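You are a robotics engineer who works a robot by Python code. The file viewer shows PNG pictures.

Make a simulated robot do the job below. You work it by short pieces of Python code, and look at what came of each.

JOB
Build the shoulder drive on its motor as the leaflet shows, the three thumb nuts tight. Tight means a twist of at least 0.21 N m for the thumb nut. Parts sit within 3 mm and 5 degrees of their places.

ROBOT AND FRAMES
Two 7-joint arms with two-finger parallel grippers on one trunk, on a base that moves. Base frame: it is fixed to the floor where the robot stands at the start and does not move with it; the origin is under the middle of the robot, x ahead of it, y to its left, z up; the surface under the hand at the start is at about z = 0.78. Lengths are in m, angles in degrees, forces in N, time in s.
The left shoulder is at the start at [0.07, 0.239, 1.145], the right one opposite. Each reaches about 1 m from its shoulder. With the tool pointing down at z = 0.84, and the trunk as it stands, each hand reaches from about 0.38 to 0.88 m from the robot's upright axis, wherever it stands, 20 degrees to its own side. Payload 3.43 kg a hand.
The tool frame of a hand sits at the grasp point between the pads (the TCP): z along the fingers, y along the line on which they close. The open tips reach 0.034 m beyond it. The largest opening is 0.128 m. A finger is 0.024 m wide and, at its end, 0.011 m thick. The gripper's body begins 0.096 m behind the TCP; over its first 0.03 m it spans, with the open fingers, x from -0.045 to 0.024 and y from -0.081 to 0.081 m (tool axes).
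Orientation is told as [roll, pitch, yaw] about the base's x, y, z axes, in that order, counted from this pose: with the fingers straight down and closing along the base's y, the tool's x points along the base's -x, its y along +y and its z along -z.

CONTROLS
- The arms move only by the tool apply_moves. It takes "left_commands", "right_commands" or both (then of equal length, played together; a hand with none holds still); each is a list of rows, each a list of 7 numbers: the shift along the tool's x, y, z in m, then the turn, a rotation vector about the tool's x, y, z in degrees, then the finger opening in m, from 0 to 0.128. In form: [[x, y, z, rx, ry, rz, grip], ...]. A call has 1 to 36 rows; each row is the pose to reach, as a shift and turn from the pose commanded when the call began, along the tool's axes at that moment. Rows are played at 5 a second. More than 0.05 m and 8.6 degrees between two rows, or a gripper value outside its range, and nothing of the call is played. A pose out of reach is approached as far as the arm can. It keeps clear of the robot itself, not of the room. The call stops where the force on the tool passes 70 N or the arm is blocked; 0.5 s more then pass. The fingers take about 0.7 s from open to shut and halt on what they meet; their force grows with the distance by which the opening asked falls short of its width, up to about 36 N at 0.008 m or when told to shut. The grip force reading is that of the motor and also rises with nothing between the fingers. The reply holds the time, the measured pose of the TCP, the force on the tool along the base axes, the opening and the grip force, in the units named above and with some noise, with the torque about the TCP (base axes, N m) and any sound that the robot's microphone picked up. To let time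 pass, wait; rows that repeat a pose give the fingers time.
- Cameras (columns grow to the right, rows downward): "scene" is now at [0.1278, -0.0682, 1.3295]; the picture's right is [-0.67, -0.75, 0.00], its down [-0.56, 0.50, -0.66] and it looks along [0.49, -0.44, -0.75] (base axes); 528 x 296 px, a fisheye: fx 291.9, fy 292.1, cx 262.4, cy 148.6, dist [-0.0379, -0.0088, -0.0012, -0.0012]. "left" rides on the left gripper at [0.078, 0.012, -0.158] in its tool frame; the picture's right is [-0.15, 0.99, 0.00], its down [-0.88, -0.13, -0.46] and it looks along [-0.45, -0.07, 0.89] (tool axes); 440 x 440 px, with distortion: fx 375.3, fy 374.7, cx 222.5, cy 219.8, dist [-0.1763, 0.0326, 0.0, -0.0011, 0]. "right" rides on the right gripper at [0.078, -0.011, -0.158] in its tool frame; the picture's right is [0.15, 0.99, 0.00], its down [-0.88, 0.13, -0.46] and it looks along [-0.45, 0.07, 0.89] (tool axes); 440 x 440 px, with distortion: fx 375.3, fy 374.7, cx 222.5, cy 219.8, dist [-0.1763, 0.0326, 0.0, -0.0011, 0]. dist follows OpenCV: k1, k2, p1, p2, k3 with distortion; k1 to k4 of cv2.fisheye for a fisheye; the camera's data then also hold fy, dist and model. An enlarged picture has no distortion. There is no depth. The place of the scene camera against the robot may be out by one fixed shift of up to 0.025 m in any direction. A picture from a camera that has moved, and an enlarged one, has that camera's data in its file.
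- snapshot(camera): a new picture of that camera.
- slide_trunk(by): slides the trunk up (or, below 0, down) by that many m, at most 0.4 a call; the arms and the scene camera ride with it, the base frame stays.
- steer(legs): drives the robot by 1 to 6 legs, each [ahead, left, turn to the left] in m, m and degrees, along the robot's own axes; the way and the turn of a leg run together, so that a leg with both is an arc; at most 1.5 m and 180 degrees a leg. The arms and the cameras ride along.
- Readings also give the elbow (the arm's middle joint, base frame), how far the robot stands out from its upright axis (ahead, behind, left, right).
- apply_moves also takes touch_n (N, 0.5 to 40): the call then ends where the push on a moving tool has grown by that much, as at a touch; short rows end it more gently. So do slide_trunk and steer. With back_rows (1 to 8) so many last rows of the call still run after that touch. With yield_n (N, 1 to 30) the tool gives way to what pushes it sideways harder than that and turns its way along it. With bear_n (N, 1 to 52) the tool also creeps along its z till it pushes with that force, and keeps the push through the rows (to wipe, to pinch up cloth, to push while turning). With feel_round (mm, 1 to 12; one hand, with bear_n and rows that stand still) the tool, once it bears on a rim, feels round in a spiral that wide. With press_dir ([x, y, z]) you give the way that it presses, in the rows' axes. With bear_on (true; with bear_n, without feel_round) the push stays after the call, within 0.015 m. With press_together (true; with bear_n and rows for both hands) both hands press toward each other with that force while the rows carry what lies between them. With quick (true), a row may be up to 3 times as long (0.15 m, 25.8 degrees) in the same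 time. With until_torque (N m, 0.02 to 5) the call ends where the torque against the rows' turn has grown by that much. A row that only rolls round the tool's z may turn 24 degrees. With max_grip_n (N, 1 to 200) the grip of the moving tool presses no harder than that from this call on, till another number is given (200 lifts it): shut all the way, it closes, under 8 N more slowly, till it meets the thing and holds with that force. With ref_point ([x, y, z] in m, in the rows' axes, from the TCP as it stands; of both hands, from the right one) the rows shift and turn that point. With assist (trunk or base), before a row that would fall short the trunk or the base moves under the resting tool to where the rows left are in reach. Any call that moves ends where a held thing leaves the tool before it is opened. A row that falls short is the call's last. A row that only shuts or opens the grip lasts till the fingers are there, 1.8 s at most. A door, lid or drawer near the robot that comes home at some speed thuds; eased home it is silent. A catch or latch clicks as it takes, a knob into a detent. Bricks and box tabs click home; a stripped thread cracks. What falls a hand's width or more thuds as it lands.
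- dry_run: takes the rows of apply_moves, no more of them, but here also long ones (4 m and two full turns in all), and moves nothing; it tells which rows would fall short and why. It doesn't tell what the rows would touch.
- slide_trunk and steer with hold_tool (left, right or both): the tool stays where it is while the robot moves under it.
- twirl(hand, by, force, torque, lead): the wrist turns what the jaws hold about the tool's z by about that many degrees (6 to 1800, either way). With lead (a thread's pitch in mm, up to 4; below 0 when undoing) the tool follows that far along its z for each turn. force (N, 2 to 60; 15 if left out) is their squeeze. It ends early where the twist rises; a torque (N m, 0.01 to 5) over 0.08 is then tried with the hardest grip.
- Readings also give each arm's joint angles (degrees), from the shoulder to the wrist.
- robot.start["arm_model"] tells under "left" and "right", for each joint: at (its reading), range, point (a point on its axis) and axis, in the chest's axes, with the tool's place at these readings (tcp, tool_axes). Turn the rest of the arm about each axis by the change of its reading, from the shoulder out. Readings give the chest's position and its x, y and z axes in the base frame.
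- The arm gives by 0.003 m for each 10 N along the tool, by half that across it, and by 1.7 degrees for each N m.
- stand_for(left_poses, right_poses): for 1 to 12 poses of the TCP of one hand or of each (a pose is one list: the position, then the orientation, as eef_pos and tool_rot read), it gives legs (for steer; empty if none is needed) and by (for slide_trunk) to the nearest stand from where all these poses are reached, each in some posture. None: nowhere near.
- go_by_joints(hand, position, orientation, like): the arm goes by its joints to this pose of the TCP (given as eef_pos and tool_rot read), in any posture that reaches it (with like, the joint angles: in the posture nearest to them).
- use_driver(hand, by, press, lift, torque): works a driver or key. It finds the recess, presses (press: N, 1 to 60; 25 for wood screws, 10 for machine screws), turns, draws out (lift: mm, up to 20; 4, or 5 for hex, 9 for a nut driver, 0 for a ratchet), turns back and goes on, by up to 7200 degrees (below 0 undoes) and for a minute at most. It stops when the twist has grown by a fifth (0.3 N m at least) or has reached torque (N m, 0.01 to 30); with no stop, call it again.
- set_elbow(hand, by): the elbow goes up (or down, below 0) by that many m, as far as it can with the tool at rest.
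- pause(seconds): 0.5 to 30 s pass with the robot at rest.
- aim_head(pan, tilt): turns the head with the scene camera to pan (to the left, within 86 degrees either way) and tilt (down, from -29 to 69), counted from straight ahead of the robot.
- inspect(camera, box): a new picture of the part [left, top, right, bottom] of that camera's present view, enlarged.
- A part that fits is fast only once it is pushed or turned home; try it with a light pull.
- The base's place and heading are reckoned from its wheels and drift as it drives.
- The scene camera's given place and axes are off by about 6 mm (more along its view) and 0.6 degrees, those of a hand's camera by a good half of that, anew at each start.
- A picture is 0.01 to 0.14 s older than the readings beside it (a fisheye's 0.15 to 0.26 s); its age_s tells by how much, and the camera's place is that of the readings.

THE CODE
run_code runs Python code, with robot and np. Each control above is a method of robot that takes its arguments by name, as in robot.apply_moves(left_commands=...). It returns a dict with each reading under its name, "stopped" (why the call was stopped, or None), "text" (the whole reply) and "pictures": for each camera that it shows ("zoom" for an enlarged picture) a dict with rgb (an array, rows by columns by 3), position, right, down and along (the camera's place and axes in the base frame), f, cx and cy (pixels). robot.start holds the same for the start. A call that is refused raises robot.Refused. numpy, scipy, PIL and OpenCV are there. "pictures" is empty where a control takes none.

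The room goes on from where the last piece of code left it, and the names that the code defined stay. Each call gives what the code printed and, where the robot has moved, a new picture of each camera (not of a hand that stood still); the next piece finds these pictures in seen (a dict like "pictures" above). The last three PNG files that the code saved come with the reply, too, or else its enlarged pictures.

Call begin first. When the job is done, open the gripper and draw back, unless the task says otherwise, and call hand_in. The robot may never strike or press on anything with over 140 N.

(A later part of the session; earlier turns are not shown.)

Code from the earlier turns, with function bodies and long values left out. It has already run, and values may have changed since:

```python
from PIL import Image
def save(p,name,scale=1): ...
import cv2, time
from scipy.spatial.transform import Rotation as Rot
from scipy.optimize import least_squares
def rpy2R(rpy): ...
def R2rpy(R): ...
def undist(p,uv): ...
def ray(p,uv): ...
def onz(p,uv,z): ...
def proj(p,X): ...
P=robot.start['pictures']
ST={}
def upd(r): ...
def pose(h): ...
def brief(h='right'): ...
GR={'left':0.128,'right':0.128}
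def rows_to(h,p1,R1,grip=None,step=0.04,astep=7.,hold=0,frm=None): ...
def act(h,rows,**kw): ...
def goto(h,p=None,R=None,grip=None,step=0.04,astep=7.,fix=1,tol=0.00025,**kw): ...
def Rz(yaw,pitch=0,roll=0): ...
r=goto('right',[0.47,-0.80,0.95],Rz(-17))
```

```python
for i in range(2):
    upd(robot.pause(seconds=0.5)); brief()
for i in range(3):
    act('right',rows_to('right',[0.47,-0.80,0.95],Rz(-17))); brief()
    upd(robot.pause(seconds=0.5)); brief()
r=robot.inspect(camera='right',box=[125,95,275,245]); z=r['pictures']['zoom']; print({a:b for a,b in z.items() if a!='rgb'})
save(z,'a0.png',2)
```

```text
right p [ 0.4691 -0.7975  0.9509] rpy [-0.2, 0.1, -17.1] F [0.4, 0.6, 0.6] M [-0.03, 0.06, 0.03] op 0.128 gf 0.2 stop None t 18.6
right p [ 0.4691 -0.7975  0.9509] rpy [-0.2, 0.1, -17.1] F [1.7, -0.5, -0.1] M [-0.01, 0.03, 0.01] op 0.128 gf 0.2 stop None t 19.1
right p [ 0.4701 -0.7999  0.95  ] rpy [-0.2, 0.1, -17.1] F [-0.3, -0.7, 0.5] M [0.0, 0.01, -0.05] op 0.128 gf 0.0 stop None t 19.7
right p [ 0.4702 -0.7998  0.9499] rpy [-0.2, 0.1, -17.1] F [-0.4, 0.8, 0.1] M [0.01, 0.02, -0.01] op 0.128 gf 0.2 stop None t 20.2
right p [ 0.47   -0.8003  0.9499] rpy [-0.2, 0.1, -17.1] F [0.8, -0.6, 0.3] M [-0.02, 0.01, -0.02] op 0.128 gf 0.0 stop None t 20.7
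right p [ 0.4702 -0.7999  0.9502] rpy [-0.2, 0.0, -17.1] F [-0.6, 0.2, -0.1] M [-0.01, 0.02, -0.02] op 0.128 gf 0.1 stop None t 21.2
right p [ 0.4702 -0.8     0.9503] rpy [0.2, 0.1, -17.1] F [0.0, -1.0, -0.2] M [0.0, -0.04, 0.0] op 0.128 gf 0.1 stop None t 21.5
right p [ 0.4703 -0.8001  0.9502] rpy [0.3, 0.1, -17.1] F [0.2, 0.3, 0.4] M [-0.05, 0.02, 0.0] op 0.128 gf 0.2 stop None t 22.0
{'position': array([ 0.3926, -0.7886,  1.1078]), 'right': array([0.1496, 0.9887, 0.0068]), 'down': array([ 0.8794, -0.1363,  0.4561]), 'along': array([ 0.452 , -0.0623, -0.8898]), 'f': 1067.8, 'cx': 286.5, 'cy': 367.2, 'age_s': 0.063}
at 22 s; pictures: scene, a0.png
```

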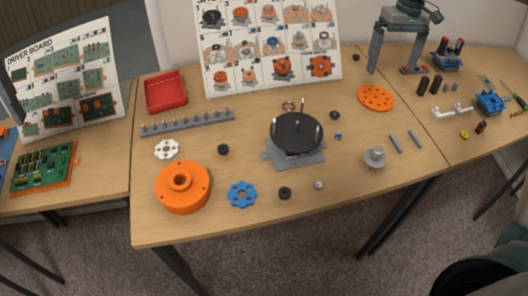

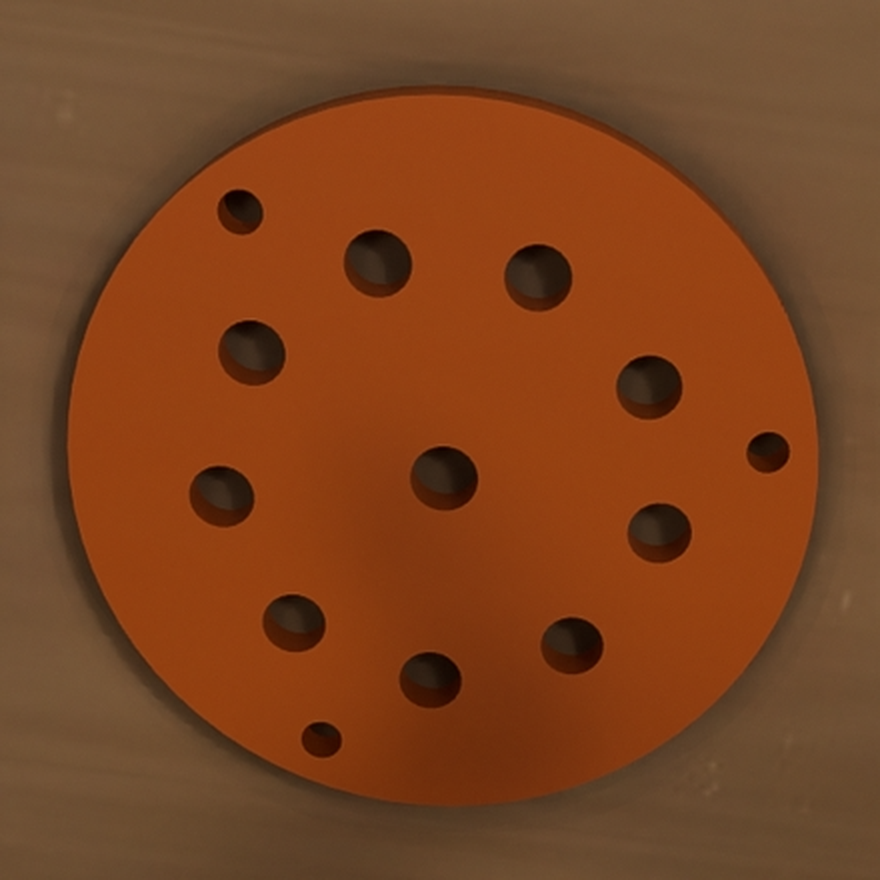

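```python
from scipy.ndimage import map_coordinates, gaussian_filter, gaussian_filter1d
CAL={'right':np.zeros(6),'left':np.zeros(6),'scene':np.zeros(6)}
def cal(p,h=None,c=None):
    h=h or p['cam']
    c=CAL[h] if c is None else c
    raw=p.get('raw',p)
    Rc=np.stack([raw['right'],raw['down'],raw['along']],1)
    U,_,Vt=np.linalg.svd(Rc);Rc=U@Vt
    q=dict(raw); q['raw']=raw; q['cam']=h
    q['position']=raw['position']+Rc@c[:3]
    Rn=Rc@Rot.from_rotvec(c[3:]).as_matrix()
    q['right'],q['down'],q['along']=Rn.T
    return q
def snap(h): 
    return cal(robot.snapshot(camera=h)['pictures'][h],h)
def zoom(h,X,rad,base=None):
    b=base or snap(h)
    X=np.array(X,float)
    uv=proj(b,X); d=np.linalg.norm(X-b['position']); s=max(rad/d*b['f'],30)
    H,W=b['rgb'].shape[:2]
    box=[int(max(0,uv[0]-s)),int(max(0,uv[1]-s)),int(min(W,uv[0]+s)),int(min(H,uv[1]+s))]
    q=cal(robot.inspect(camera=h,box=box)['pictures']['zoom'],h)
    q['tcp']=pose(h) if h!='scene' else None
    return q
def chan(p,w):
    return np.asarray(p['rgb'],float)@np.array(w,float)
def edgepts(p,c,r,w=(.33,.33,.33),pol=0,s=0.0015,ang=None,n=72,sig=0.8):
    img=gaussian_filter(chan(p,w),sig)
    a=np.radians(np.linspace(0,360,n,endpoint=False) if ang is None else np.array(ang))
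    t=np.linspace(-s,s,61)
    X=np.array(c)+np.stack([np.cos(a)[:,None]*(r+t),np.sin(a)[:,None]*(r+t),0*a[:,None]*t],-1)
    uv=proj(p,X.reshape(-1,3))
    v=map_coordinates(img,[uv[:,1],uv[:,0]],order=1,mode='constant',cval=np.nan).reshape(len(a),-1)
    g=np.gradient(gaussian_filter1d(v,1.0,axis=1),axis=1)
    g=np.abs(g) if pol==0 else g*pol
    out=[];st=[]
    for i in range(len(a)):
        if np.isnan(g[i]).any(): continue
        k=int(np.argmax(g[i]))
        if k in(0,60): continue
        den=g[i,k-1]-2*g[i,k]+g[i,k+1]
        dk=0.5*(g[i,k-1]-g[i,k+1])/den if den<0 else 0
        rr=r+t[k]+dk*(t[1]-t[0])
        out.append([c[0]+rr*np.cos(a[i]),c[1]+rr*np.sin(a[i])]);st.append(g[i,k])
    return np.array(out),np.array(st)
def fitcirc(p,c,r,fixr=False,it=2,s=0.0015,**kw):
    c=np.array(c,float)
    for k in range(it):
        E,st=edgepts(p,c,r,s=s if k==0 else max(s*0.5,0.0005),**kw)
        if len(E)<8: return c,r,9
        f=lambda x:(np.linalg.norm(E-x[:2]/1000,axis=1)-(r if fixr else x[2]/1000))*1000
        o=least_squares(f,np.array([c[0],c[1],r])*1000,loss='cauchy',f_scale=0.12)
        c=np.array([o.x[0]/1000,o.x[1]/1000,c[2]]); r=r if fixr else o.x[2]/1000
    return c,r,float(np.median(np.abs(o.fun)))
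def draw(p,circs=(),pts=(),name='a0.png',scale=2):
    im=cv2.resize(np.ascontiguousarray(p['rgb']).astype(np.uint8),None,fx=scale,fy=scale,interpolation=cv2.INTER_CUBIC)
    a=np.linspace(0,2*np.pi,48,endpoint=False)
    for c,r in circs:
        uv=(proj(p,np.array(c)+r*np.stack([np.cos(a),np.sin(a),0*a],1))+.5)*scale-.5
        for u in uv: cv2.circle(im,(int(round(u[0])),int(round(u[1]))),1,(0,255,0),-1)
    for X in pts:
        u=(proj(p,np.array(X))+.5)*scale-.5
        cv2.drawMarker(im,(int(round(u[0])),int(round(u[1]))),(255,0,255),cv2.MARKER_CROSS,10,1)
    if name: Image.fromarray(im).save(name)
    return im
def px(p,uv,z,scale=2): return onz(p,(np.array(uv,float)+.5)/scale-.5,z)
z0=cal(z,'right')
Hpx=[(444,478),(240,212),(768,452),(321,739),(378,263),(538,277),(649,387),(659,533),(572,645),(430,679),(294,623),(221,496),(252,352)]
H0=px(z0,Hpx,0.786)
print(H0, np.linalg.norm(H0-H0[0],axis=1), np.degrees(np.arctan2(*(H0-H0[0])[:,1::-1].T)))
PC=H0[0].copy()
views=[z0]
def lookpose(X,yaw,pitch=0,roll=0,d=0.3,h='right',off=(0,0)):
    # tool pose so that the hand camera sees X near pixel (222,185)+off at distance d
    R=rpy2R([0,0,yaw])@Rot.from_euler('xy',[roll,pitch],degrees=True).as_matrix()
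    s=1 if h=='left' else -1
    cam=np.array([0.078,0.0115*s,-0.158]); al=np.array([-0.45,-0.067*s,0.89]); dn=np.array([-0.88,-0.13*s,-0.46]); rt=np.array([-0.15*s,0.99,0])
    v=al+dn*(-0.10+off[1]/375)+rt*off[0]/375; v/=np.linalg.norm(v)
    return np.array(X)-R@(cam+v*d),R
for yaw,pitch,roll,d in [(-17,0,0,.33),(-17,20,0,.33),(-17,-20,0,.33),(30,0,0,.33),(-70,0,0,.33),(80,0,0,.33)]:
    print(lookpose(PC,yaw,pitch,roll,d)[0])
```

```text
[[ 0.5074 -0.8246  0.786 ]
 [ 0.461  -0.8474  0.786 ]
 [ 0.5109 -0.7731  0.786 ]
 [ 0.5503 -0.8535  0.786 ]
 [ 0.4718 -0.8284  0.786 ]
 [ 0.4776 -0.8047  0.786 ]
 [ 0.4974 -0.7903  0.786 ]
 [ 0.5219 -0.792   0.786 ]
 [ 0.5394 -0.8089  0.786 ]
 [ 0.542  -0.8332  0.786 ]
 [ 0.5285 -0.8535  0.786 ]
 [ 0.5049 -0.8604  0.786 ]
 [ 0.4825 -0.8504  0.786 ]] [0.     0.0516 0.0517 0.0517 0.0358 0.0358 0.0357 0.0357 0.0357 0.0357 0.0358 0.0359 0.0358] [   0.     -153.7929   86.0954  -33.9335 -173.9215  146.2264  106.1664   65.993    26.1907  -13.9458  -53.8106  -93.8764 -134.0214]
[ 0.4665 -0.8186  0.9353]
[ 0.5177 -0.8343  0.9403]
[ 0.42   -0.8044  0.9124]
[ 0.4751 -0.8505  0.9353]
[ 0.4875 -0.7884  0.9353]
[ 0.5064 -0.866   0.9353]
at 22 s; pictures: none, as the robot has not moved
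```

```python
for yaw,pitch,roll,d,off in [(-17,22,0,.33,(0,0)),(-17,-22,0,.33,(0,0)),(-17,0,22,.33,(0,0)),(-17,0,-22,.33,(0,0)),(-17,0,0,.27,(0,-40)),(-17,0,0,.42,(0,50)),(35,0,0,.31,(0,0)),(80,0,0,.31,(0,0)),(-17,0,0,.31,(20,-90)),(-70,0,0,.31,(0,0)),(-120,0,0,.31,(0,0))]:
    p,R=lookpose(PC,yaw,pitch,roll,d,off=off)
    assert p[2]>0.87,p
    r=goto('right',p,R,fix=0)
    if r['stopped']: break
    upd(robot.pause(seconds=0.6)); brief()
    views.append(zoom('right',PC,0.062))
print(ST['right_joint angles'])
def montage(ims,name,cols=4,size=440):
    ims=[cv2.resize(np.asarray(i['rgb'] if isinstance(i,dict) else i).astype(np.uint8),(size,size),interpolation=cv2.INTER_AREA if size<440 else cv2.INTER_CUBIC) for i in ims]
    while len(ims)%cols: ims.append(np.zeros_like(ims[0]))
    Image.fromarray(np.vstack([np.hstack(ims[i:i+cols]) for i in range(0,len(ims),cols)])).save(name)
montage(views,'a0.png',4,300)
```

```text
right p [ 0.5091 -0.8256  0.9413] rpy [0.2, 16.2, -16.9] F [0.8, -0.1, 0.7] M [-0.01, 0.0, -0.02] op 0.128 gf 0.2 stop None t 23.9
right p [ 0.4153 -0.8028  0.9081] rpy [-0.3, -22.0, -16.5] F [-0.4, -0.2, -0.1] M [0.0, -0.01, -0.02] op 0.128 gf 0.1 stop None t 26.4
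right p [ 0.4849 -0.7665  0.9291] rpy [-21.6, 0.1, -17.3] F [0.1, 0.7, 0.0] M [0.0, -0.01, 0.0] op 0.128 gf 0.0 stop None t 28.6
right p [ 0.4508 -0.8721  0.9212] rpy [21.9, -0.1, -17.1] F [0.0, 1.2, 0.4] M [0.01, 0.01, 0.01] op 0.128 gf 0.2 stop None t 31.2
right p [ 0.5137 -0.8247  0.8886] rpy [-0.2, -0.3, -16.9] F [0.0, -0.3, 1.1] M [-0.01, 0.0, -0.02] op 0.128 gf 0.0 stop None t 33.2
right p [ 0.3855 -0.8095  0.9959] rpy [0.0, 0.4, -16.9] F [-0.2, -0.3, 1.0] M [0.02, 0.0, 0.01] op 0.128 gf 0.0 stop None t 35.4
right p [ 0.4815 -0.8461  0.9177] rpy [-0.2, -0.1, 35.3] F [-0.5, -0.2, 0.3] M [0.05, 0.01, -0.02] op 0.128 gf 0.0 stop None t 38.2
right p [ 0.5062 -0.8588  0.9174] rpy [0.3, -0.1, 79.4] F [0.5, 0.1, 0.1] M [-0.01, 0.0, 0.03] op 0.128 gf 0.0 stop None t 40.7
right p [ 0.5375 -0.846   0.9339] rpy [0.0, -0.2, -16.6] F [-0.5, -0.5, 0.1] M [-0.03, 0.0, 0.0] op 0.128 gf 0.1 stop None t 44.6
right p [ 0.4935 -0.7944  0.9173] rpy [0.1, -0.1, -70.1] F [-0.2, 0.0, 0.0] M [0.0, 0.0, 0.0] op 0.128 gf 0.2 stop None t 47.3
right p [ 0.518  -0.7933  0.9163] rpy [-0.1, -0.1, -120.0] F [0.6, 0.7, 0.3] M [0.0, -0.01, 0.03] op 0.128 gf 0.2 stop None t 50.2
[-56.6, 140.4, 24.2, 77.0, 129.7, -59.5, 114.5]
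at 50 s; pictures: scene, right, a0.png
```

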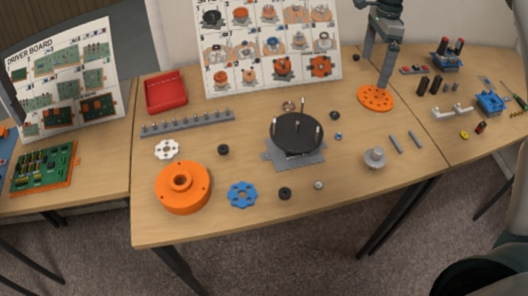

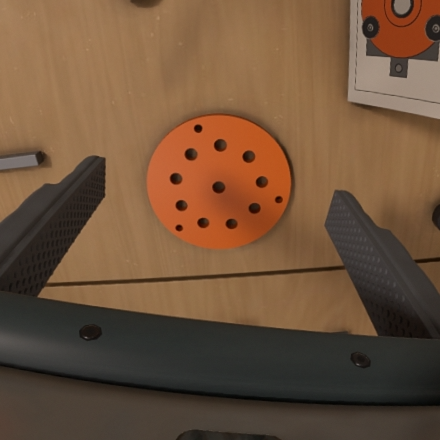

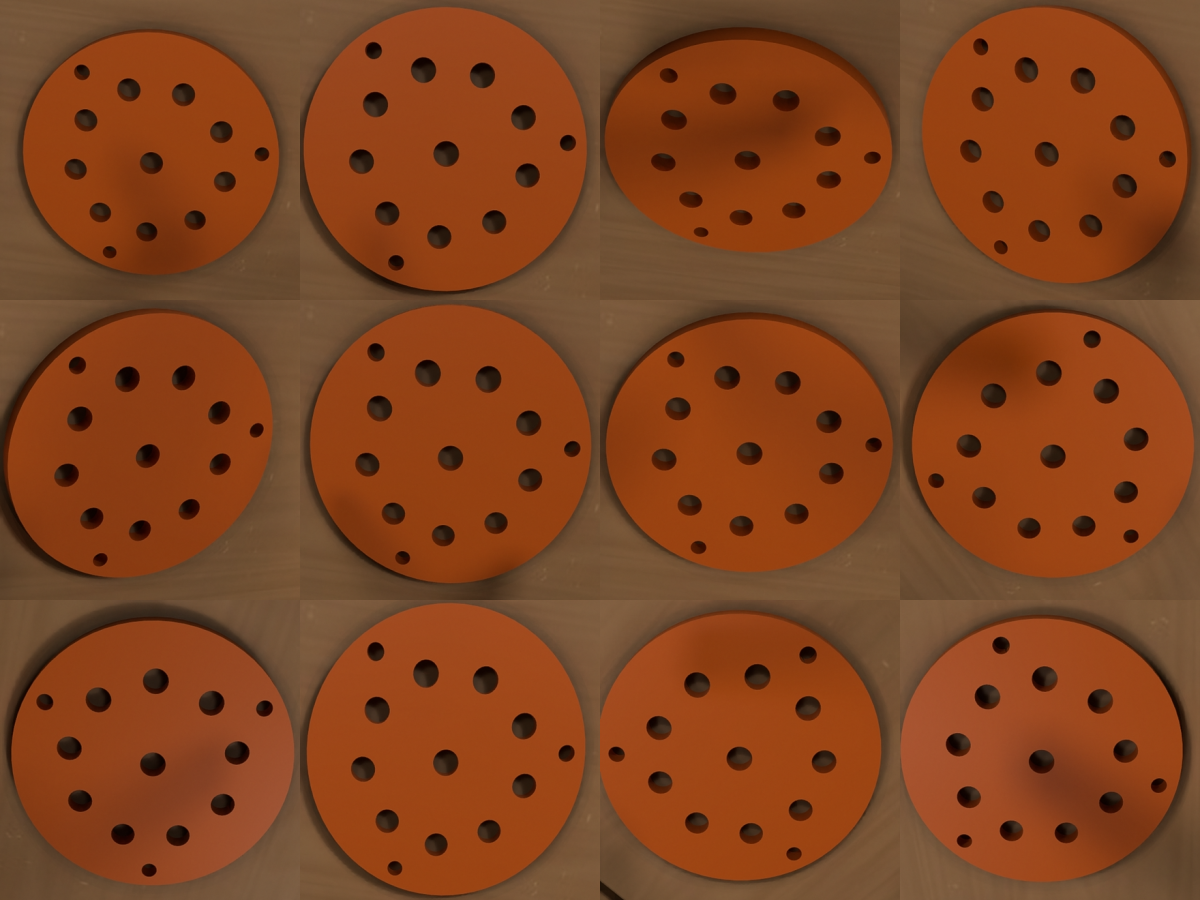

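```python
def darkblobs(p,k=51,thr=0.8):
    r=gaussian_filter(chan(p,(1,0,0)),0.7).astype(np.float32)
    bg=cv2.morphologyEx(r,cv2.MORPH_CLOSE,cv2.getStructuringElement(cv2.MORPH_ELLIPSE,(k,k)))
    m=(r/bg<thr).astype(np.uint8)
    n,lab,st,ce=cv2.connectedComponentsWithStats(m)
    return np.array([ce[i] for i in range(1,n) if 100<st[i,4]<2500 and st[i,4]>0.6*st[i,2]*st[i,3]])
HR=[0.005]+[0.0033]*3+[0.005]*9
def detect_plate(v,H):
    B=darkblobs(v); U=proj(v,H)
    best=None
    for b in B:
        sh=b-U[0]
        if np.linalg.norm(sh)>60: continue
        D=np.linalg.norm((U+sh)[:,None]-B[None],axis=2).min(1)
        if best is None or np.minimum(D,15).sum()<best[0]: best=(np.minimum(D,15).sum(),sh)
    out=[]
    for i,u in enumerate(U+best[1]):
        D=np.linalg.norm(B-u,axis=1); 
        b=B[D.argmin()] if D.min()<14 else u
        c,r,e=fitcirc(v,onz(v,b,H[i][2]),HR[i],w=(1,0,0),pol=1,s=0.0012)
        out.append([*proj(v,c),r,e])
    return np.array(out)
obs=[detect_plate(v,H0) for v in views]
print([ (round(o[4:,2].mean()*1000,2),round(o[1:4,2].mean()*1000,2),round(o[:,3].max(),2)) for o in obs])
def platemodel(x):
    cx,cy,cz,th,rp,rs=x[:6]
    a=np.radians(th+np.array([0,-120,120-240-120+360-120,0])) 
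    ang=np.radians(th+np.array([-120,120,0]))
    ap=np.radians(th+np.array([-140,180,140,100,60,20,-20,-60,-100]))
    return np.array([[cx,cy,cz]]+[[cx+rs*np.cos(t),cy+rs*np.sin(t),cz] for t in ang]+[[cx+rp*np.cos(t),cy+rp*np.sin(t),cz] for t in ap])
def res(x):
    Hm=platemodel(x[6:]); o=[]
    for v,ob in zip(views,obs):
        q=cal(v,'right',x[:6]); d=np.linalg.norm(Hm[0]-q['position'])
        o.append(((proj(q,Hm)-ob[:,:2])*d/q['f']*1000).ravel())
    return np.concatenate(o)
x0=np.r_[np.zeros(6),PC,-34,0.0357,0.0517]
o=least_squares(res,x0,loss='soft_l1',f_scale=0.2,x_scale=[1e-3]*9+[1,1e-3,1e-3])
print(o.x[:3]*1000,np.degrees(o.x[3:6]),o.x[6:], 'rms',np.sqrt(np.mean(o.fun**2)))
rr=o.fun.reshape(len(views),-1,2)
for a in rr: print(a.mean(0),a.std(0))
J=o.jac; print('sd',np.sqrt(np.diag(np.linalg.inv(J.T@J)))*0.3*1000*3)
```

```text
[(np.float64(5.16), np.float64(3.38), np.float64(0.04)), (np.float64(5.16), np.float64(3.38), np.float64(0.04)), (np.float64(5.24), np.float64(3.43), np.float64(0.05)), (np.float64(5.18), np.float64(3.39), np.float64(0.04)), (np.float64(5.16), np.float64(3.37), np.float64(0.05)), (np.float64(5.17), np.float64(3.38), np.float64(0.04)), (np.float64(5.18), np.float64(3.4), np.float64(0.04)), (np.float64(5.16), np.float64(3.37), np.float64(0.04)), (np.float64(5.17), np.float64(3.38), np.float64(0.04)), (np.float64(5.16), np.float64(3.38), np.float64(0.05)), (np.float64(5.18), np.float64(3.39), np.float64(0.04)), (np.float64(5.17), np.float64(3.36), np.float64(0.05))]
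[ 2.6284 -1.8845 -4.7717] [ 0.0764 -0.1416 -0.2616] [  0.5047  -0.824    0.7874 -33.6881   0.036    0.052 ] rms 0.6158157319827966
[-1.1676  0.7154] [0.0358 0.0461]
[1.1308 0.0892] [0.058  0.0604]
[-0.1197 -1.0685] [0.0985 0.043 ]
[-0.0545  0.6054] [0.0354 0.0248]
[ 0.7431 -0.4004] [0.0295 0.015 ]
[-1.0588  0.0077] [0.0604 0.0439]
[-0.0865 -0.041 ] [0.0165 0.0495]
[0.0516 0.4619] [0.05   0.0672]
[ 0.0629 -0.6762] [0.017  0.0382]
[ 0.0738 -0.0038] [0.0493 0.0205]
[ 1.0877 -0.7429] [0.0254 0.0362]
[-0.2073  0.2507] [0.0229 0.0281]
sd [  1.806    1.2188   1.2502   3.166    5.0785   5.9299   0.2064   0.2884   0.7247 302.2741   0.1929   0.3129]
at 50 s; pictures: none, as the robot has not moved
```

```python
CAL['right']=o.x[:6].copy(); PM=o.x[6:].copy(); PM[4:]=[0.036,0.052]; HM=platemodel(PM)
def plate_err(v):
    ob=detect_plate(v,HM); W=onz(v,ob[:,:2],PM[2])
    A=W[:,:2]-W[:,:2].mean(0);B=HM[:,:2]-HM[:,:2].mean(0)
    s=(A[:,0]+1j*A[:,1])@(B[:,0]-1j*B[:,1])/(B**2).sum()
    return (W.mean(0)-HM.mean(0))[:2]*1000,np.degrees(np.angle(s)),(abs(s)-1)*(v['position'][2]-PM[2])*1000
p0,R=lookpose(PC,-17,0,0,.28)
goto('right',p0,R,fix=0)
log=[]
for d in [(0,0,0),(0,0,0),(.02,0,0),(-.02,0,0),(0,.02,0),(0,-.02,0),(0,0,.03),(0,0,-.015),(.02,0,0),(0,0,.03)]:
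    if any(d):
        goto('right',p0+d,R,fix=0); goto('right',p0,R,fix=0)
    upd(robot.pause(seconds=0.6))
    v=zoom('right',PC,0.062); e=plate_err(v)
    print(d,(pose('right')[0]-p0)*1000,ST['right_tool_rot'],'err',e[0].round(2),round(e[1],2),round(e[2],2),ST['right_joint angles'],v['raw']['along'],np.array(ST['chest position']))
```

```text
(0, 0, 0) [1.5199 1.0447 0.4279] [0.1, 0.1, -16.9] err [-0.36  0.13] 0.03 0.67 [-61.3, 130.5, 35.0, 79.0, 116.7, -63.8, 14.5] [ 0.4503 -0.066  -0.8905] [ 0.0113 -0.1519  1.1453]
(0, 0, 0) [1.6199 1.1447 0.4279] [0.1, 0.1, -16.9] err [-0.29  0.09] 0.01 0.65 [-61.3, 130.5, 35.0, 79.0, 116.7, -63.8, 14.6] [ 0.4503 -0.066  -0.8905] [ 0.0113 -0.1519  1.1453]
(0.02, 0, 0) [ 0.7199  0.0447 -0.2721] [0.0, -0.3, -16.9] err [-0.16 -1.08] -0.03 -0.92 [-61.0, 130.2, 34.8, 79.4, 116.3, -63.3, 14.7] [ 0.4547 -0.0696 -0.8879] [ 0.0102 -0.1516  1.1452]
(-0.02, 0, 0) [-1.3801  1.0447  1.5279] [0.0, 0.0, -17.3] err [0.09 0.61] -0.0 0.1 [-60.9, 130.3, 34.7, 79.3, 116.6, -63.7, 15.0] [ 0.449  -0.0701 -0.8908] [ 0.0103 -0.1516  1.1452]
(0, 0.02, 0) [-0.4801  0.5447 -0.4721] [0.0, 0.1, -16.7] err [0.22 0.31] 0.06 0.11 [-61.3, 130.4, 34.8, 78.9, 116.7, -63.6, 14.2] [ 0.45   -0.064  -0.8908] [ 0.0103 -0.1516  1.1452]
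(0, -0.02, 0) [ 0.4199  0.2447 -1.6721] [-0.3, 0.3, -17.3] err [-0.3  -0.17] 0.02 -0.43 [-61.4, 130.7, 34.6, 78.7, 116.7, -63.7, 14.8] [ 0.4429 -0.0731 -0.8936] [ 0.0103 -0.1516  1.1452]
(0, 0, 0.03) [ 0.7199  3.8447 -0.4721] [0.1, 0.4, -17.3] err [-0.19 -0.45] 0.01 0.62 [-61.2, 130.6, 34.7, 79.1, 117.0, -63.7, 15.0] [ 0.4464 -0.0671 -0.8923] [ 0.0103 -0.1516  1.1452]
(0, 0, -0.015) [-0.1801 -0.8553  0.2279] [0.0, -0.1, -16.8] err [ 0.11 -0.4 ] 0.03 0.85 [-61.1, 130.3, 34.7, 79.0, 116.7, -63.5, 14.2] [ 0.4529 -0.0665 -0.8891] [ 0.0103 -0.1516  1.1452]
(0.02, 0, 0) [-0.5801 -0.4553 -1.7721] [0.0, 0.0, -17.2] err [ 0.21 -1.31] 0.05 0.16 [-61.2, 130.4, 34.6, 79.0, 116.8, -63.4, 14.8] [ 0.4511 -0.0693 -0.8898] [ 0.0109 -0.152   1.1458]
(0, 0, 0.03) [-1.2801  0.5447  0.3279] [0.0, -0.3, -17.3] err [0.01 0.09] -0.01 0.6 [-60.9, 130.3, 34.5, 79.4, 116.5, -63.2, 15.0] [ 0.4536 -0.0724 -0.8883] [ 0.011  -0.152   1.1458]
at 72 s; pictures: scene, right, 119_zoom.png, 124_zoom.png, 129_zoom.png
```

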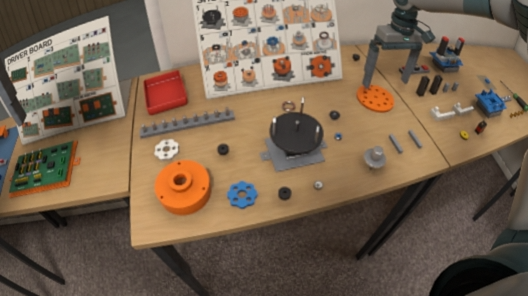

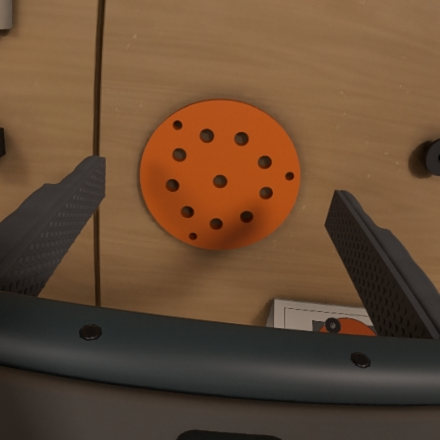

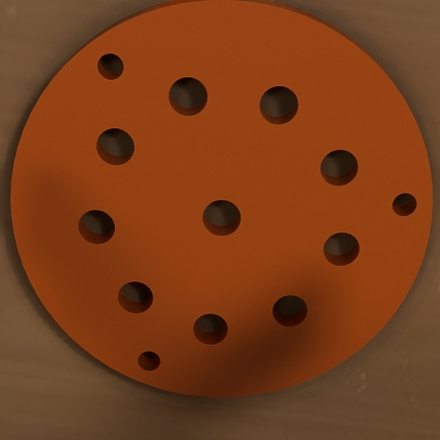

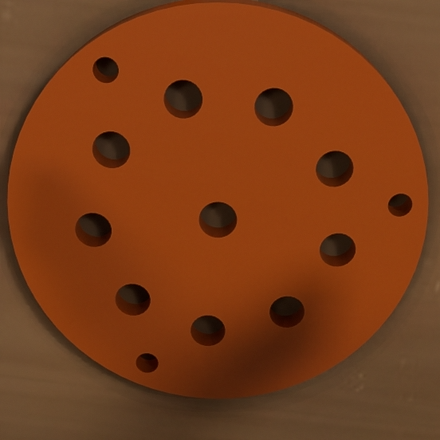

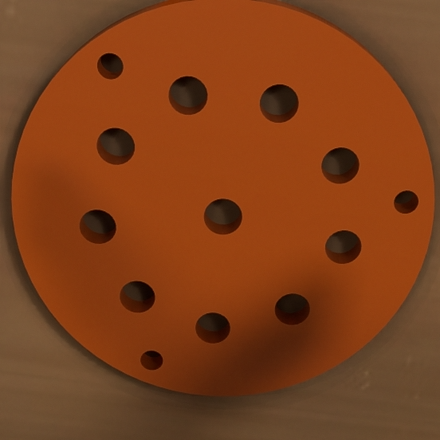

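```python
def tiny(): Image.fromarray(np.zeros((8,8,3),np.uint8)).save('t.png')
def rel(h,d,R=None,grip=None,step=0.003,hold=1,**kw):
    p0,Rr=pose(h)
    return act(h,rows_to(h,p0+np.array(d,float),R,grip,step,hold=hold),**kw)
views2=[]
pr=pose('right')[0]
for d in [(0,0,-.005)]*5+[(.001,0,0)]*2+[(-.001,0,0)]*2+[(0,.001,0)]*2+[(0,-.001,0)]*2+[(0,0,.01)]*2:
    rel('right',d); pr=pr+d
    v=zoom('right',PC,0.062); e=plate_err(v); views2.append(v)
    dev=(pose('right')[0]-pr)*1000
    print(d,dev.round(1),ST['right_tool_rot'],'err',e[0].round(2),round(e[2],2),'true dev',(dev[:2]-e[0]).round(2),ST['clock'])
tiny()
```

```text
(0, 0, -0.005) [ 1.6 -1.5  0.1] [0.0, -0.3, -17.3] err [-0.25 -0.35] -1.36 true dev [ 1.85 -1.15] 73.0
(0, 0, -0.005) [ 2.1 -1.9  1.1] [0.0, -0.3, -17.3] err [ 0.55 -0.24] 1.24 true dev [ 1.55 -1.66] 73.8
(0, 0, -0.005) [ 0.2 -1.4  1.4] [0.0, -0.3, -17.3] err [ 0.   -0.22] 0.02 true dev [ 0.2  -1.18] 74.9
(0, 0, -0.005) [ 1.  -1.2  1.2] [0.0, -0.3, -17.3] err [0.32 0.6 ] 0.15 true dev [ 0.68 -1.8 ] 75.6
(0, 0, -0.005) [ 1.5 -1.2  0.6] [0.0, -0.3, -17.3] err [0.11 0.97] -1.21 true dev [ 1.39 -2.17] 76.4
(0.001, 0, 0) [ 1.5 -1.2  0.2] [0.0, -0.3, -17.3] err [ 1.78 -0.28] -0.18 true dev [-0.28 -0.92] 76.9
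(0.001, 0, 0) [ 1.2 -1.3  2. ] [0.0, -0.3, -17.3] err [-0.18  0.09] 0.16 true dev [ 1.38 -1.39] 77.4
(-0.001, 0, 0) [ 2.2 -1.3  0.9] [0.0, -0.3, -17.3] err [-1.45  0.26] 0.07 true dev [ 3.65 -1.56] 78.0
(-0.001, 0, 0) [ 1.1 -0.5  2. ] [0.0, -0.4, -17.3] err [ 1.15 -0.37] 1.49 true dev [-0.05 -0.13] 78.4
(0, 0.001, 0) [ 1.5 -1.   1. ] [0.0, -0.4, -17.3] err [1.13 0.15] 0.93 true dev [ 0.37 -1.15] 79.1
(0, 0.001, 0) [ 1.3 -1.4  3.1] [0.0, -0.4, -17.3] err [0.83 0.07] 0.44 true dev [ 0.47 -1.47] 79.7
(0, -0.001, 0) [ 1.6 -0.7  2.6] [0.0, -0.3, -17.3] err [0.83 0.03] 0.46 true dev [ 0.77 -0.73] 80.2
(0, -0.001, 0) [ 2.3 -0.5  1.7] [0.0, -0.3, -17.3] err [-0.13  0.87] 0.79 true dev [ 2.43 -1.37] 80.7
(0, 0, 0.01) [ 1.  -1.2  2.5] [0.0, -0.4, -17.3] err [-0.91 -0.27] 0.24 true dev [ 1.91 -0.93] 82.0
(0, 0, 0.01) [ 1.  -0.5  2. ] [0.0, -0.3, -17.3] err [ 0.23 -0.56] 0.24 true dev [0.77 0.06] 83.1
at 83 s; pictures: scene, t.png
```

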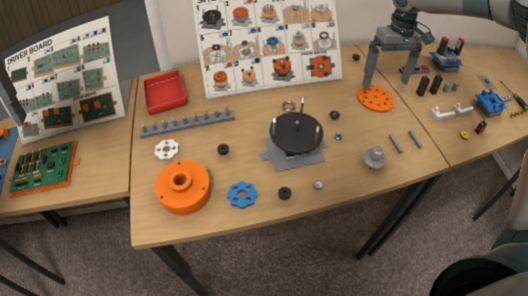

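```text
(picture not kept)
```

```python
def Rcam(p): return np.stack([p['right'],p['down'],p['along']],1)
offs=[];Rs=[]
for v in views[1:]+views2:
    t,Rt=v['tcp']; offs.append(Rt.T@(v['raw']['position']-t)); Rs.append(Rt.T@Rcam(v['raw']))
offs=np.array(offs); print(offs*1000)
CAMOFF={'right':np.median(offs,0)}; CAMR={'right':Rot.from_matrix(Rs).mean().as_matrix()}
def tcp_of(v):
    h=v['cam']; Rt=Rcam(v['raw'])@CAMR[h].T
    return v['raw']['position']-Rt@CAMOFF[h],Rt
pr=None
for v,d in zip(views2,[(0,0,-.005)]*5+[(.001,0,0)]*2+[(-.001,0,0)]*2+[(0,.001,0)]*2+[(0,-.001,0)]*2+[(0,0,.01)]*2):
    ob=detect_plate(v,HM)
    f=lambda x:(proj(dict(v,position=v['position']+x/1000),HM)-ob[:,:2]).ravel()
    s=least_squares(f,np.zeros(3)).x
    t=tcp_of(v)[0]+s/1000
    pr=t if pr is None else pr+d
    print(d,s.round(2),((t-pr)*1000).round(2),v['raw']['age_s'])
```

```text
[[  76.7056  -11.758  -159.4722]
 [  76.2051   -9.9467 -158.5453]
 [  77.4646  -10.65   -157.6126]
 [  76.9242  -12.2639 -157.6881]
 [  76.6687   -9.6734 -157.9708]
 [  77.1954  -10.9943 -158.0649]
 [  76.7907  -10.9233 -156.9971]
 [  76.2832  -12.4851 -157.6009]
 [  75.8639  -10.0493 -157.6658]
 [  76.9171   -9.9596 -158.4521]
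 [  79.4209  -10.838  -157.5202]
 [  76.2119  -10.2715 -156.5012]
 [  77.3461  -10.6284 -158.7072]
 [  75.3234  -10.4156 -157.5966]
 [  75.9771   -9.9914 -158.    ]
 [  76.1018   -9.6095 -156.9006]
 [  74.798   -11.0901 -157.7938]
 [  76.347   -10.8381 -157.0019]
 [  77.4082  -10.4374 -158.2075]
 [  74.5806  -10.8992 -158.1245]
 [  75.3049  -10.9164 -158.6296]
 [  75.9656  -10.1761 -157.0342]
 [  76.2093  -10.2715 -157.0012]
 [  77.7249  -10.4312 -158.1091]
 [  77.2228  -11.195  -156.5429]
 [  75.3563  -11.9964 -157.2967]]
(0, 0, -0.005) [-0.29  0.45  1.39] [0. 0. 0.] 0.063
(0, 0, -0.005) [-0.07  0.16 -1.21] [-0.18 -0.62  0.74] 0.095
(0, 0, -0.005) [-0.    0.22  0.  ] [-0.31 -0.75  1.03] 0.076
(0, 0, -0.005) [-0.27 -0.61 -0.13] [-0.21 -0.71  1.14] 0.091
(0, 0, -0.005) [-0.63 -0.88  1.23] [-0.09 -0.57  0.78] 0.09
(0.001, 0, 0) [-1.86  0.29  0.2 ] [-0.45 -1.13  0.26] 0.089
(0.001, 0, 0) [ 0.23 -0.11 -0.13] [-0.02 -0.96  0.97] 0.088
(-0.001, 0, 0) [ 1.48 -0.27 -0.06] [ 1.02 -0.33  0.98] 0.07
(-0.001, 0, 0) [-0.54  0.25 -1.45] [ 0.63 -0.38  0.72] 0.086
(0, 0.001, 0) [-0.75 -0.22 -0.91] [-0.02 -1.09  0.68] 0.069
(0, 0.001, 0) [-0.66 -0.11 -0.41] [-0.49 -0.64  1.7 ] 0.084
(0, -0.001, 0) [-0.64 -0.07 -0.43] [-0.23  0.07  1.25] 0.083
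(0, -0.001, 0) [ 0.45 -0.93 -0.77] [-0.02 -0.1   1.06] 0.082
(0, 0, 0.01) [ 1.    0.25 -0.22] [-0.62 -0.65  0.8 ] 0.063
(0, 0, 0.01) [-0.14  0.54 -0.23] [-0.14 -0.93  1.08] 0.078
at 83 s; pictures: none, as the robot has not moved
```

```python
CAMOFF['right']=offs.mean(0); print(CAMOFF)
allv=views[1:]+views2; allo=obs[1:]+[detect_plate(v,HM) for v in views2]
def fused_raw(v):
    raw=dict(v['raw']); t,Rt=v['tcp']; Rt2=Rcam(raw)@CAMR[v['cam']].T
    raw['position']=0.4*raw['position']+0.6*(t+Rt2@CAMOFF[v['cam']])
    return raw
fr=[fused_raw(v) for v in allv]; N=len(allv)
def res2(x):
    Hm=platemodel(x[6:12]); o=[]
    for i,(raw,ob) in enumerate(zip(fr,allo)):
        s=x[12+6*i:18+6*i]
        q=cal(raw,'right',x[:6]+np.r_[0,0,0,s[3:]*np.radians(0.04)]); q['position']=q['position']+s[:3]*0.00045
        d=np.linalg.norm(Hm[0]-q['position'])
        o.append(((proj(q,Hm)-ob[:,:2])*d/q['f']*1000).ravel()/0.03); o.append(s)
    return np.concatenate(o)
x0=np.r_[CAL['right'],PM,np.zeros(6*N)]
o2=least_squares(res2,x0,x_scale=[1e-3]*9+[1,1e-3,1e-3]+[1]*(6*N),max_nfev=15)
print(o2.x[:3]*1000,np.degrees(o2.x[3:6]),o2.x[6:12]*[1000,1000,1000,1,1000,1000],'rms',np.sqrt(np.mean(o2.fun**2)))
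print('sd',np.sqrt(np.diag(np.linalg.inv(o2.jac.T@o2.jac)))[:12]*1000)
print(o2.x[12:].reshape(-1,6).std(0))
print(o2.x[12:].reshape(-1,6)[:12].round(1))
```

```text
{'right': array([ 0.0765, -0.0107, -0.1577])}
[ 1.055  -2.5188 -4.2248] [ 0.0767  0.0807 -0.0994] [ 503.9431 -824.3199  787.9726  -33.7575   35.8539   51.7859] rms 0.44772461233736316
sd [ 0.2557  0.366   0.9091  0.2385  0.6841  1.1824  0.1953  0.194   0.6743 76.5133  0.0779  0.1126]
[0.834  0.64   0.9636 0.4459 0.4223 1.0266]
[[ 0.8 -0.1  0.8 -0.1  0.1  0.1]
 [ 0.4  0.  -1.2 -0.2 -0.  -0. ]
 [-0.1 -0.5  0.1 -0.4 -0.4 -1.1]
 [-1.   0.1 -0.3  0.4 -0.  -1.5]
 [-0.8 -1.   0.9 -0.3 -0.5  0.3]
 [-0.2 -0.8 -0.6 -0.4 -0.6 -0.1]
 [-0.5  0.8  0.6  0.2 -0.1  1.2]
 [-0.8  0.3 -0.4  0.6  0.  -0.1]
 [ 0.7  0.3 -0.  -0.   0.7 -0.8]
 [ 0.7  0.8 -0.  -0.4  1.1 -1.4]
 [-0.1  0.6 -0.2 -0.4 -0.8 -0.4]
 [-0.4  1.5  1.8 -0.5  0.1  1. ]]
at 83 s; pictures: none, as the robot has not moved
```

```python
def res3(y): return res2(np.r_[y[:10],0.036,0.052,y[10:]])
o3=least_squares(res3,np.r_[o2.x[:10],o2.x[12:]],x_scale=[1e-3]*9+[1]+[1]*(6*N),max_nfev=10)
print(o3.x[:3]*1000,np.degrees(o3.x[3:6]),o3.x[6:10]*[1000,1000,1000,1],o3.cost,o2.cost)
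CAL['right']=o3.x[:6].copy(); PM=np.r_[o3.x[6:10],0.036,0.052]; HM=platemodel(PM)
CMD={h:pose(h) for h in('left','right')}
def act(h,rows,**kw):
    p0,R0_=CMD[h]
    r=upd(robot.apply_moves(**{h+'_commands':rows},**kw)); GR[h]=rows[-1][6]
    pm,Rm=pose(h)
    L=np.array(rows[-1]); pc=p0+R0_@L[:3]; Rc=R0_@Rot.from_rotvec(L[3:6],degrees=True).as_matrix()
    special=any(k in kw for k in('bear_n','yield_n','feel_round','ref_point','assist'))
    if r['stopped'] or special or np.linalg.norm(pm-pc)>0.004 or Rot.from_matrix(Rc.T@Rm).magnitude()>np.radians(1.5):
        if not(r['stopped'] or special): print('resync',((pm-pc)*1000).round(1),np.degrees(Rot.from_matrix(Rc.T@Rm).magnitude()).round(1))
        CMD[h]=(pm,Rm)
    else:
        free=np.linalg.norm(ST[h+'_wrist_force'])<3.5
        a=0.15 if free else 0
        CMD[h]=(pc+a*(pm-pc),Rc@Rot.from_rotvec(a*Rot.from_matrix(Rc.T@Rm).as_rotvec()).as_matrix())
    return r
def sync(h): CMD[h]=pose(h)
def goto(h,p=None,R=None,grip=None,step=0.04,astep=7.,hold=0,**kw):
    if p is None: p=CMD[h][0]
    if R is None: R=CMD[h][1]
    while True:
        rows=rows_to(h,p,R,grip,step,astep,hold=hold,frm=CMD[h])
        r=act(h,rows[:30] if len(rows)>36 else rows,**kw)
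        if r['stopped']: print('STOP:',r['stopped']); return r
        if len(rows)<=36: return r
def rel(h,d,R=None,grip=None,step=0.003,hold=1,**kw):
    return goto(h,CMD[h][0]+np.array(d,float),R,grip,step,hold=hold,**kw)
def grip(h,g,**kw): return act(h,[[0,0,0,0,0,0,float(g)]]*2,**kw)
def fuse(p,h):
    raw=dict(p)
    if h in CAMOFF:
        Rt=Rcam(raw)@CAMR[h].T; t,_=pose(h); c=CMD[h][0]
        tt=(0.6*c+0.4*t) if np.linalg.norm(c-t)<0.002 else t
        raw['position']=0.2*raw['position']+0.8*(tt+Rt@CAMOFF[h])
    q=cal(raw,h)
    if h in CAMOFF: q['tcp']=(raw['position']-Rt@CAMOFF[h],Rt)
    return q
def snap(h): return fuse(robot.snapshot(camera=h)['pictures'][h],h)
def zoom(h,X,rad,base=None):
    b=base or snap(h)
    X=np.array(X,float)
    uv=proj(b,X); d=np.linalg.norm(X-b['position']); s=max(rad/d*b['f'],30)
    H,W=b['rgb'].shape[:2]
    box=[int(max(0,uv[0]-s)),int(max(0,uv[1]-s)),int(min(W,uv[0]+s)),int(min(H,uv[1]+s))]
    return fuse(robot.inspect(camera=h,box=box)['pictures']['zoom'],h)
def T(v,x): return v['tcp'][0]+np.array(x)@v['tcp'][1].T
goto('right',[0.47,-0.80,0.93],Rz(-17),grip=0.02); grip('right',0.02); brief()
b=snap('right'); v=zoom('right',T(b,[0,0,0.02]),0.03,b); g=ST['right_opening']/2
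draw(v,pts=[T(v,[x,y,zz]) for x in(-.012,.012) for y in(-g,g) for zz in(0.034,0.02,0)],name='a0.png')
```

```text
[ 1.0546 -2.3806 -5.5089] [ 0.0763  0.0815 -0.1002] [ 503.9132 -824.3154  788.0816  -33.7565] 85.39951436856265 83.39024865293912
right p [ 0.4712 -0.8009  0.9287] rpy [0.0, 0.2, -16.8] F [0.2, 0.0, 0.4] M [0.01, 0.0, 0.01] op 0.0196 gf 0.0 stop None t 84.6
at 85 s; pictures: scene, right, a0.png
```

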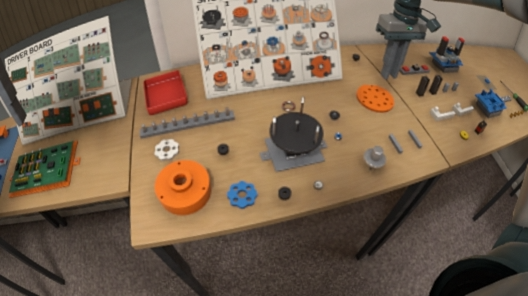

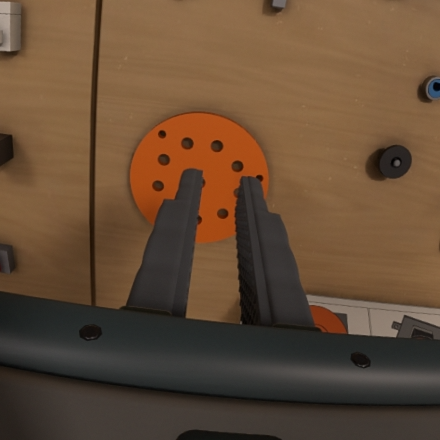

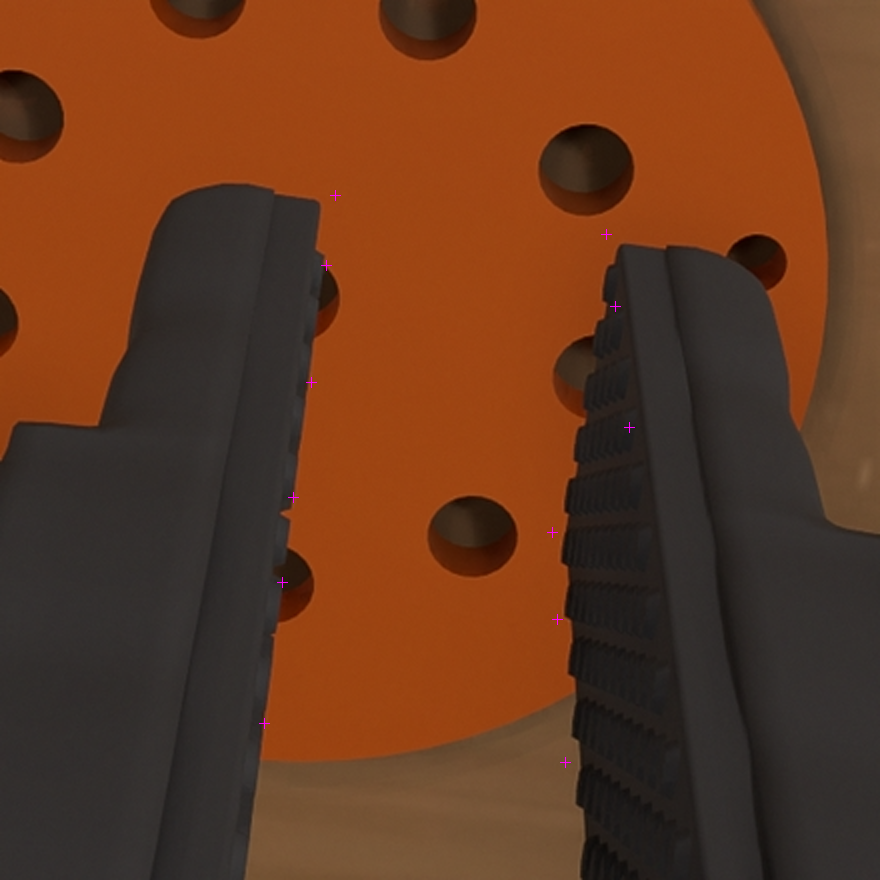

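```python
MC=np.array([0.472,-0.502,0.85])
goto('right',[0.47,-0.80,1.0],Rz(-17),grip=0.128)
mv=[];mz=[]
for yaw,pitch,roll in [(-17,-25,0),(-17,20,0),(73,0,0),(-107,0,0)]:
    p,R=lookpose(MC,yaw,pitch,roll,0.32)
    print(p); assert p[2]>0.955
    goto('right',p,R,hold=1); brief()
    mv.append(zoom('right',MC,0.075)); mz.append(zoom('right',MC,0.02))
print(ST['right_joint angles'])
montage(mv,'a0.png',2,600); montage(mz,'a1.png',2,600)
```

```text
[ 0.3814 -0.4803  0.9612]
resync [  9.1 -28.9   3.6] 2.5
right p [ 0.3905 -0.5092  0.9648] rpy [0.0, -22.5, -16.9] F [0.0, 0.5, 0.1] M [0.0, 0.0, 0.02] op 0.1278 gf 0.2 stop None t 88.3
[ 0.4826 -0.5112  0.9943]
right p [ 0.4846 -0.5138  0.9947] rpy [-0.1, 19.9, -16.8] F [0.3, 1.4, -0.4] M [-0.03, 0.01, -0.02] op 0.1278 gf 0.0 stop None t 91.1
[ 0.4666 -0.5393  0.99  ]
right p [ 0.4671 -0.5414  0.9888] rpy [0.1, 0.2, 73.0] F [0.6, 0.8, -0.5] M [0.02, 0.03, 0.02] op 0.1278 gf 0.1 stop None t 94.6
[ 0.4774 -0.4647  0.99  ]
right p [ 0.4779 -0.4655  0.99  ] rpy [-0.1, 0.0, -107.0] F [-0.4, -0.1, 0.1] M [0.01, 0.02, 0.02] op 0.1278 gf 0.1 stop None t 100.5
[-56.1, 146.6, 57.4, 113.6, 112.0, -68.9, 158.4]
at 100 s; pictures: scene, right, a0.png, a1.png
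```

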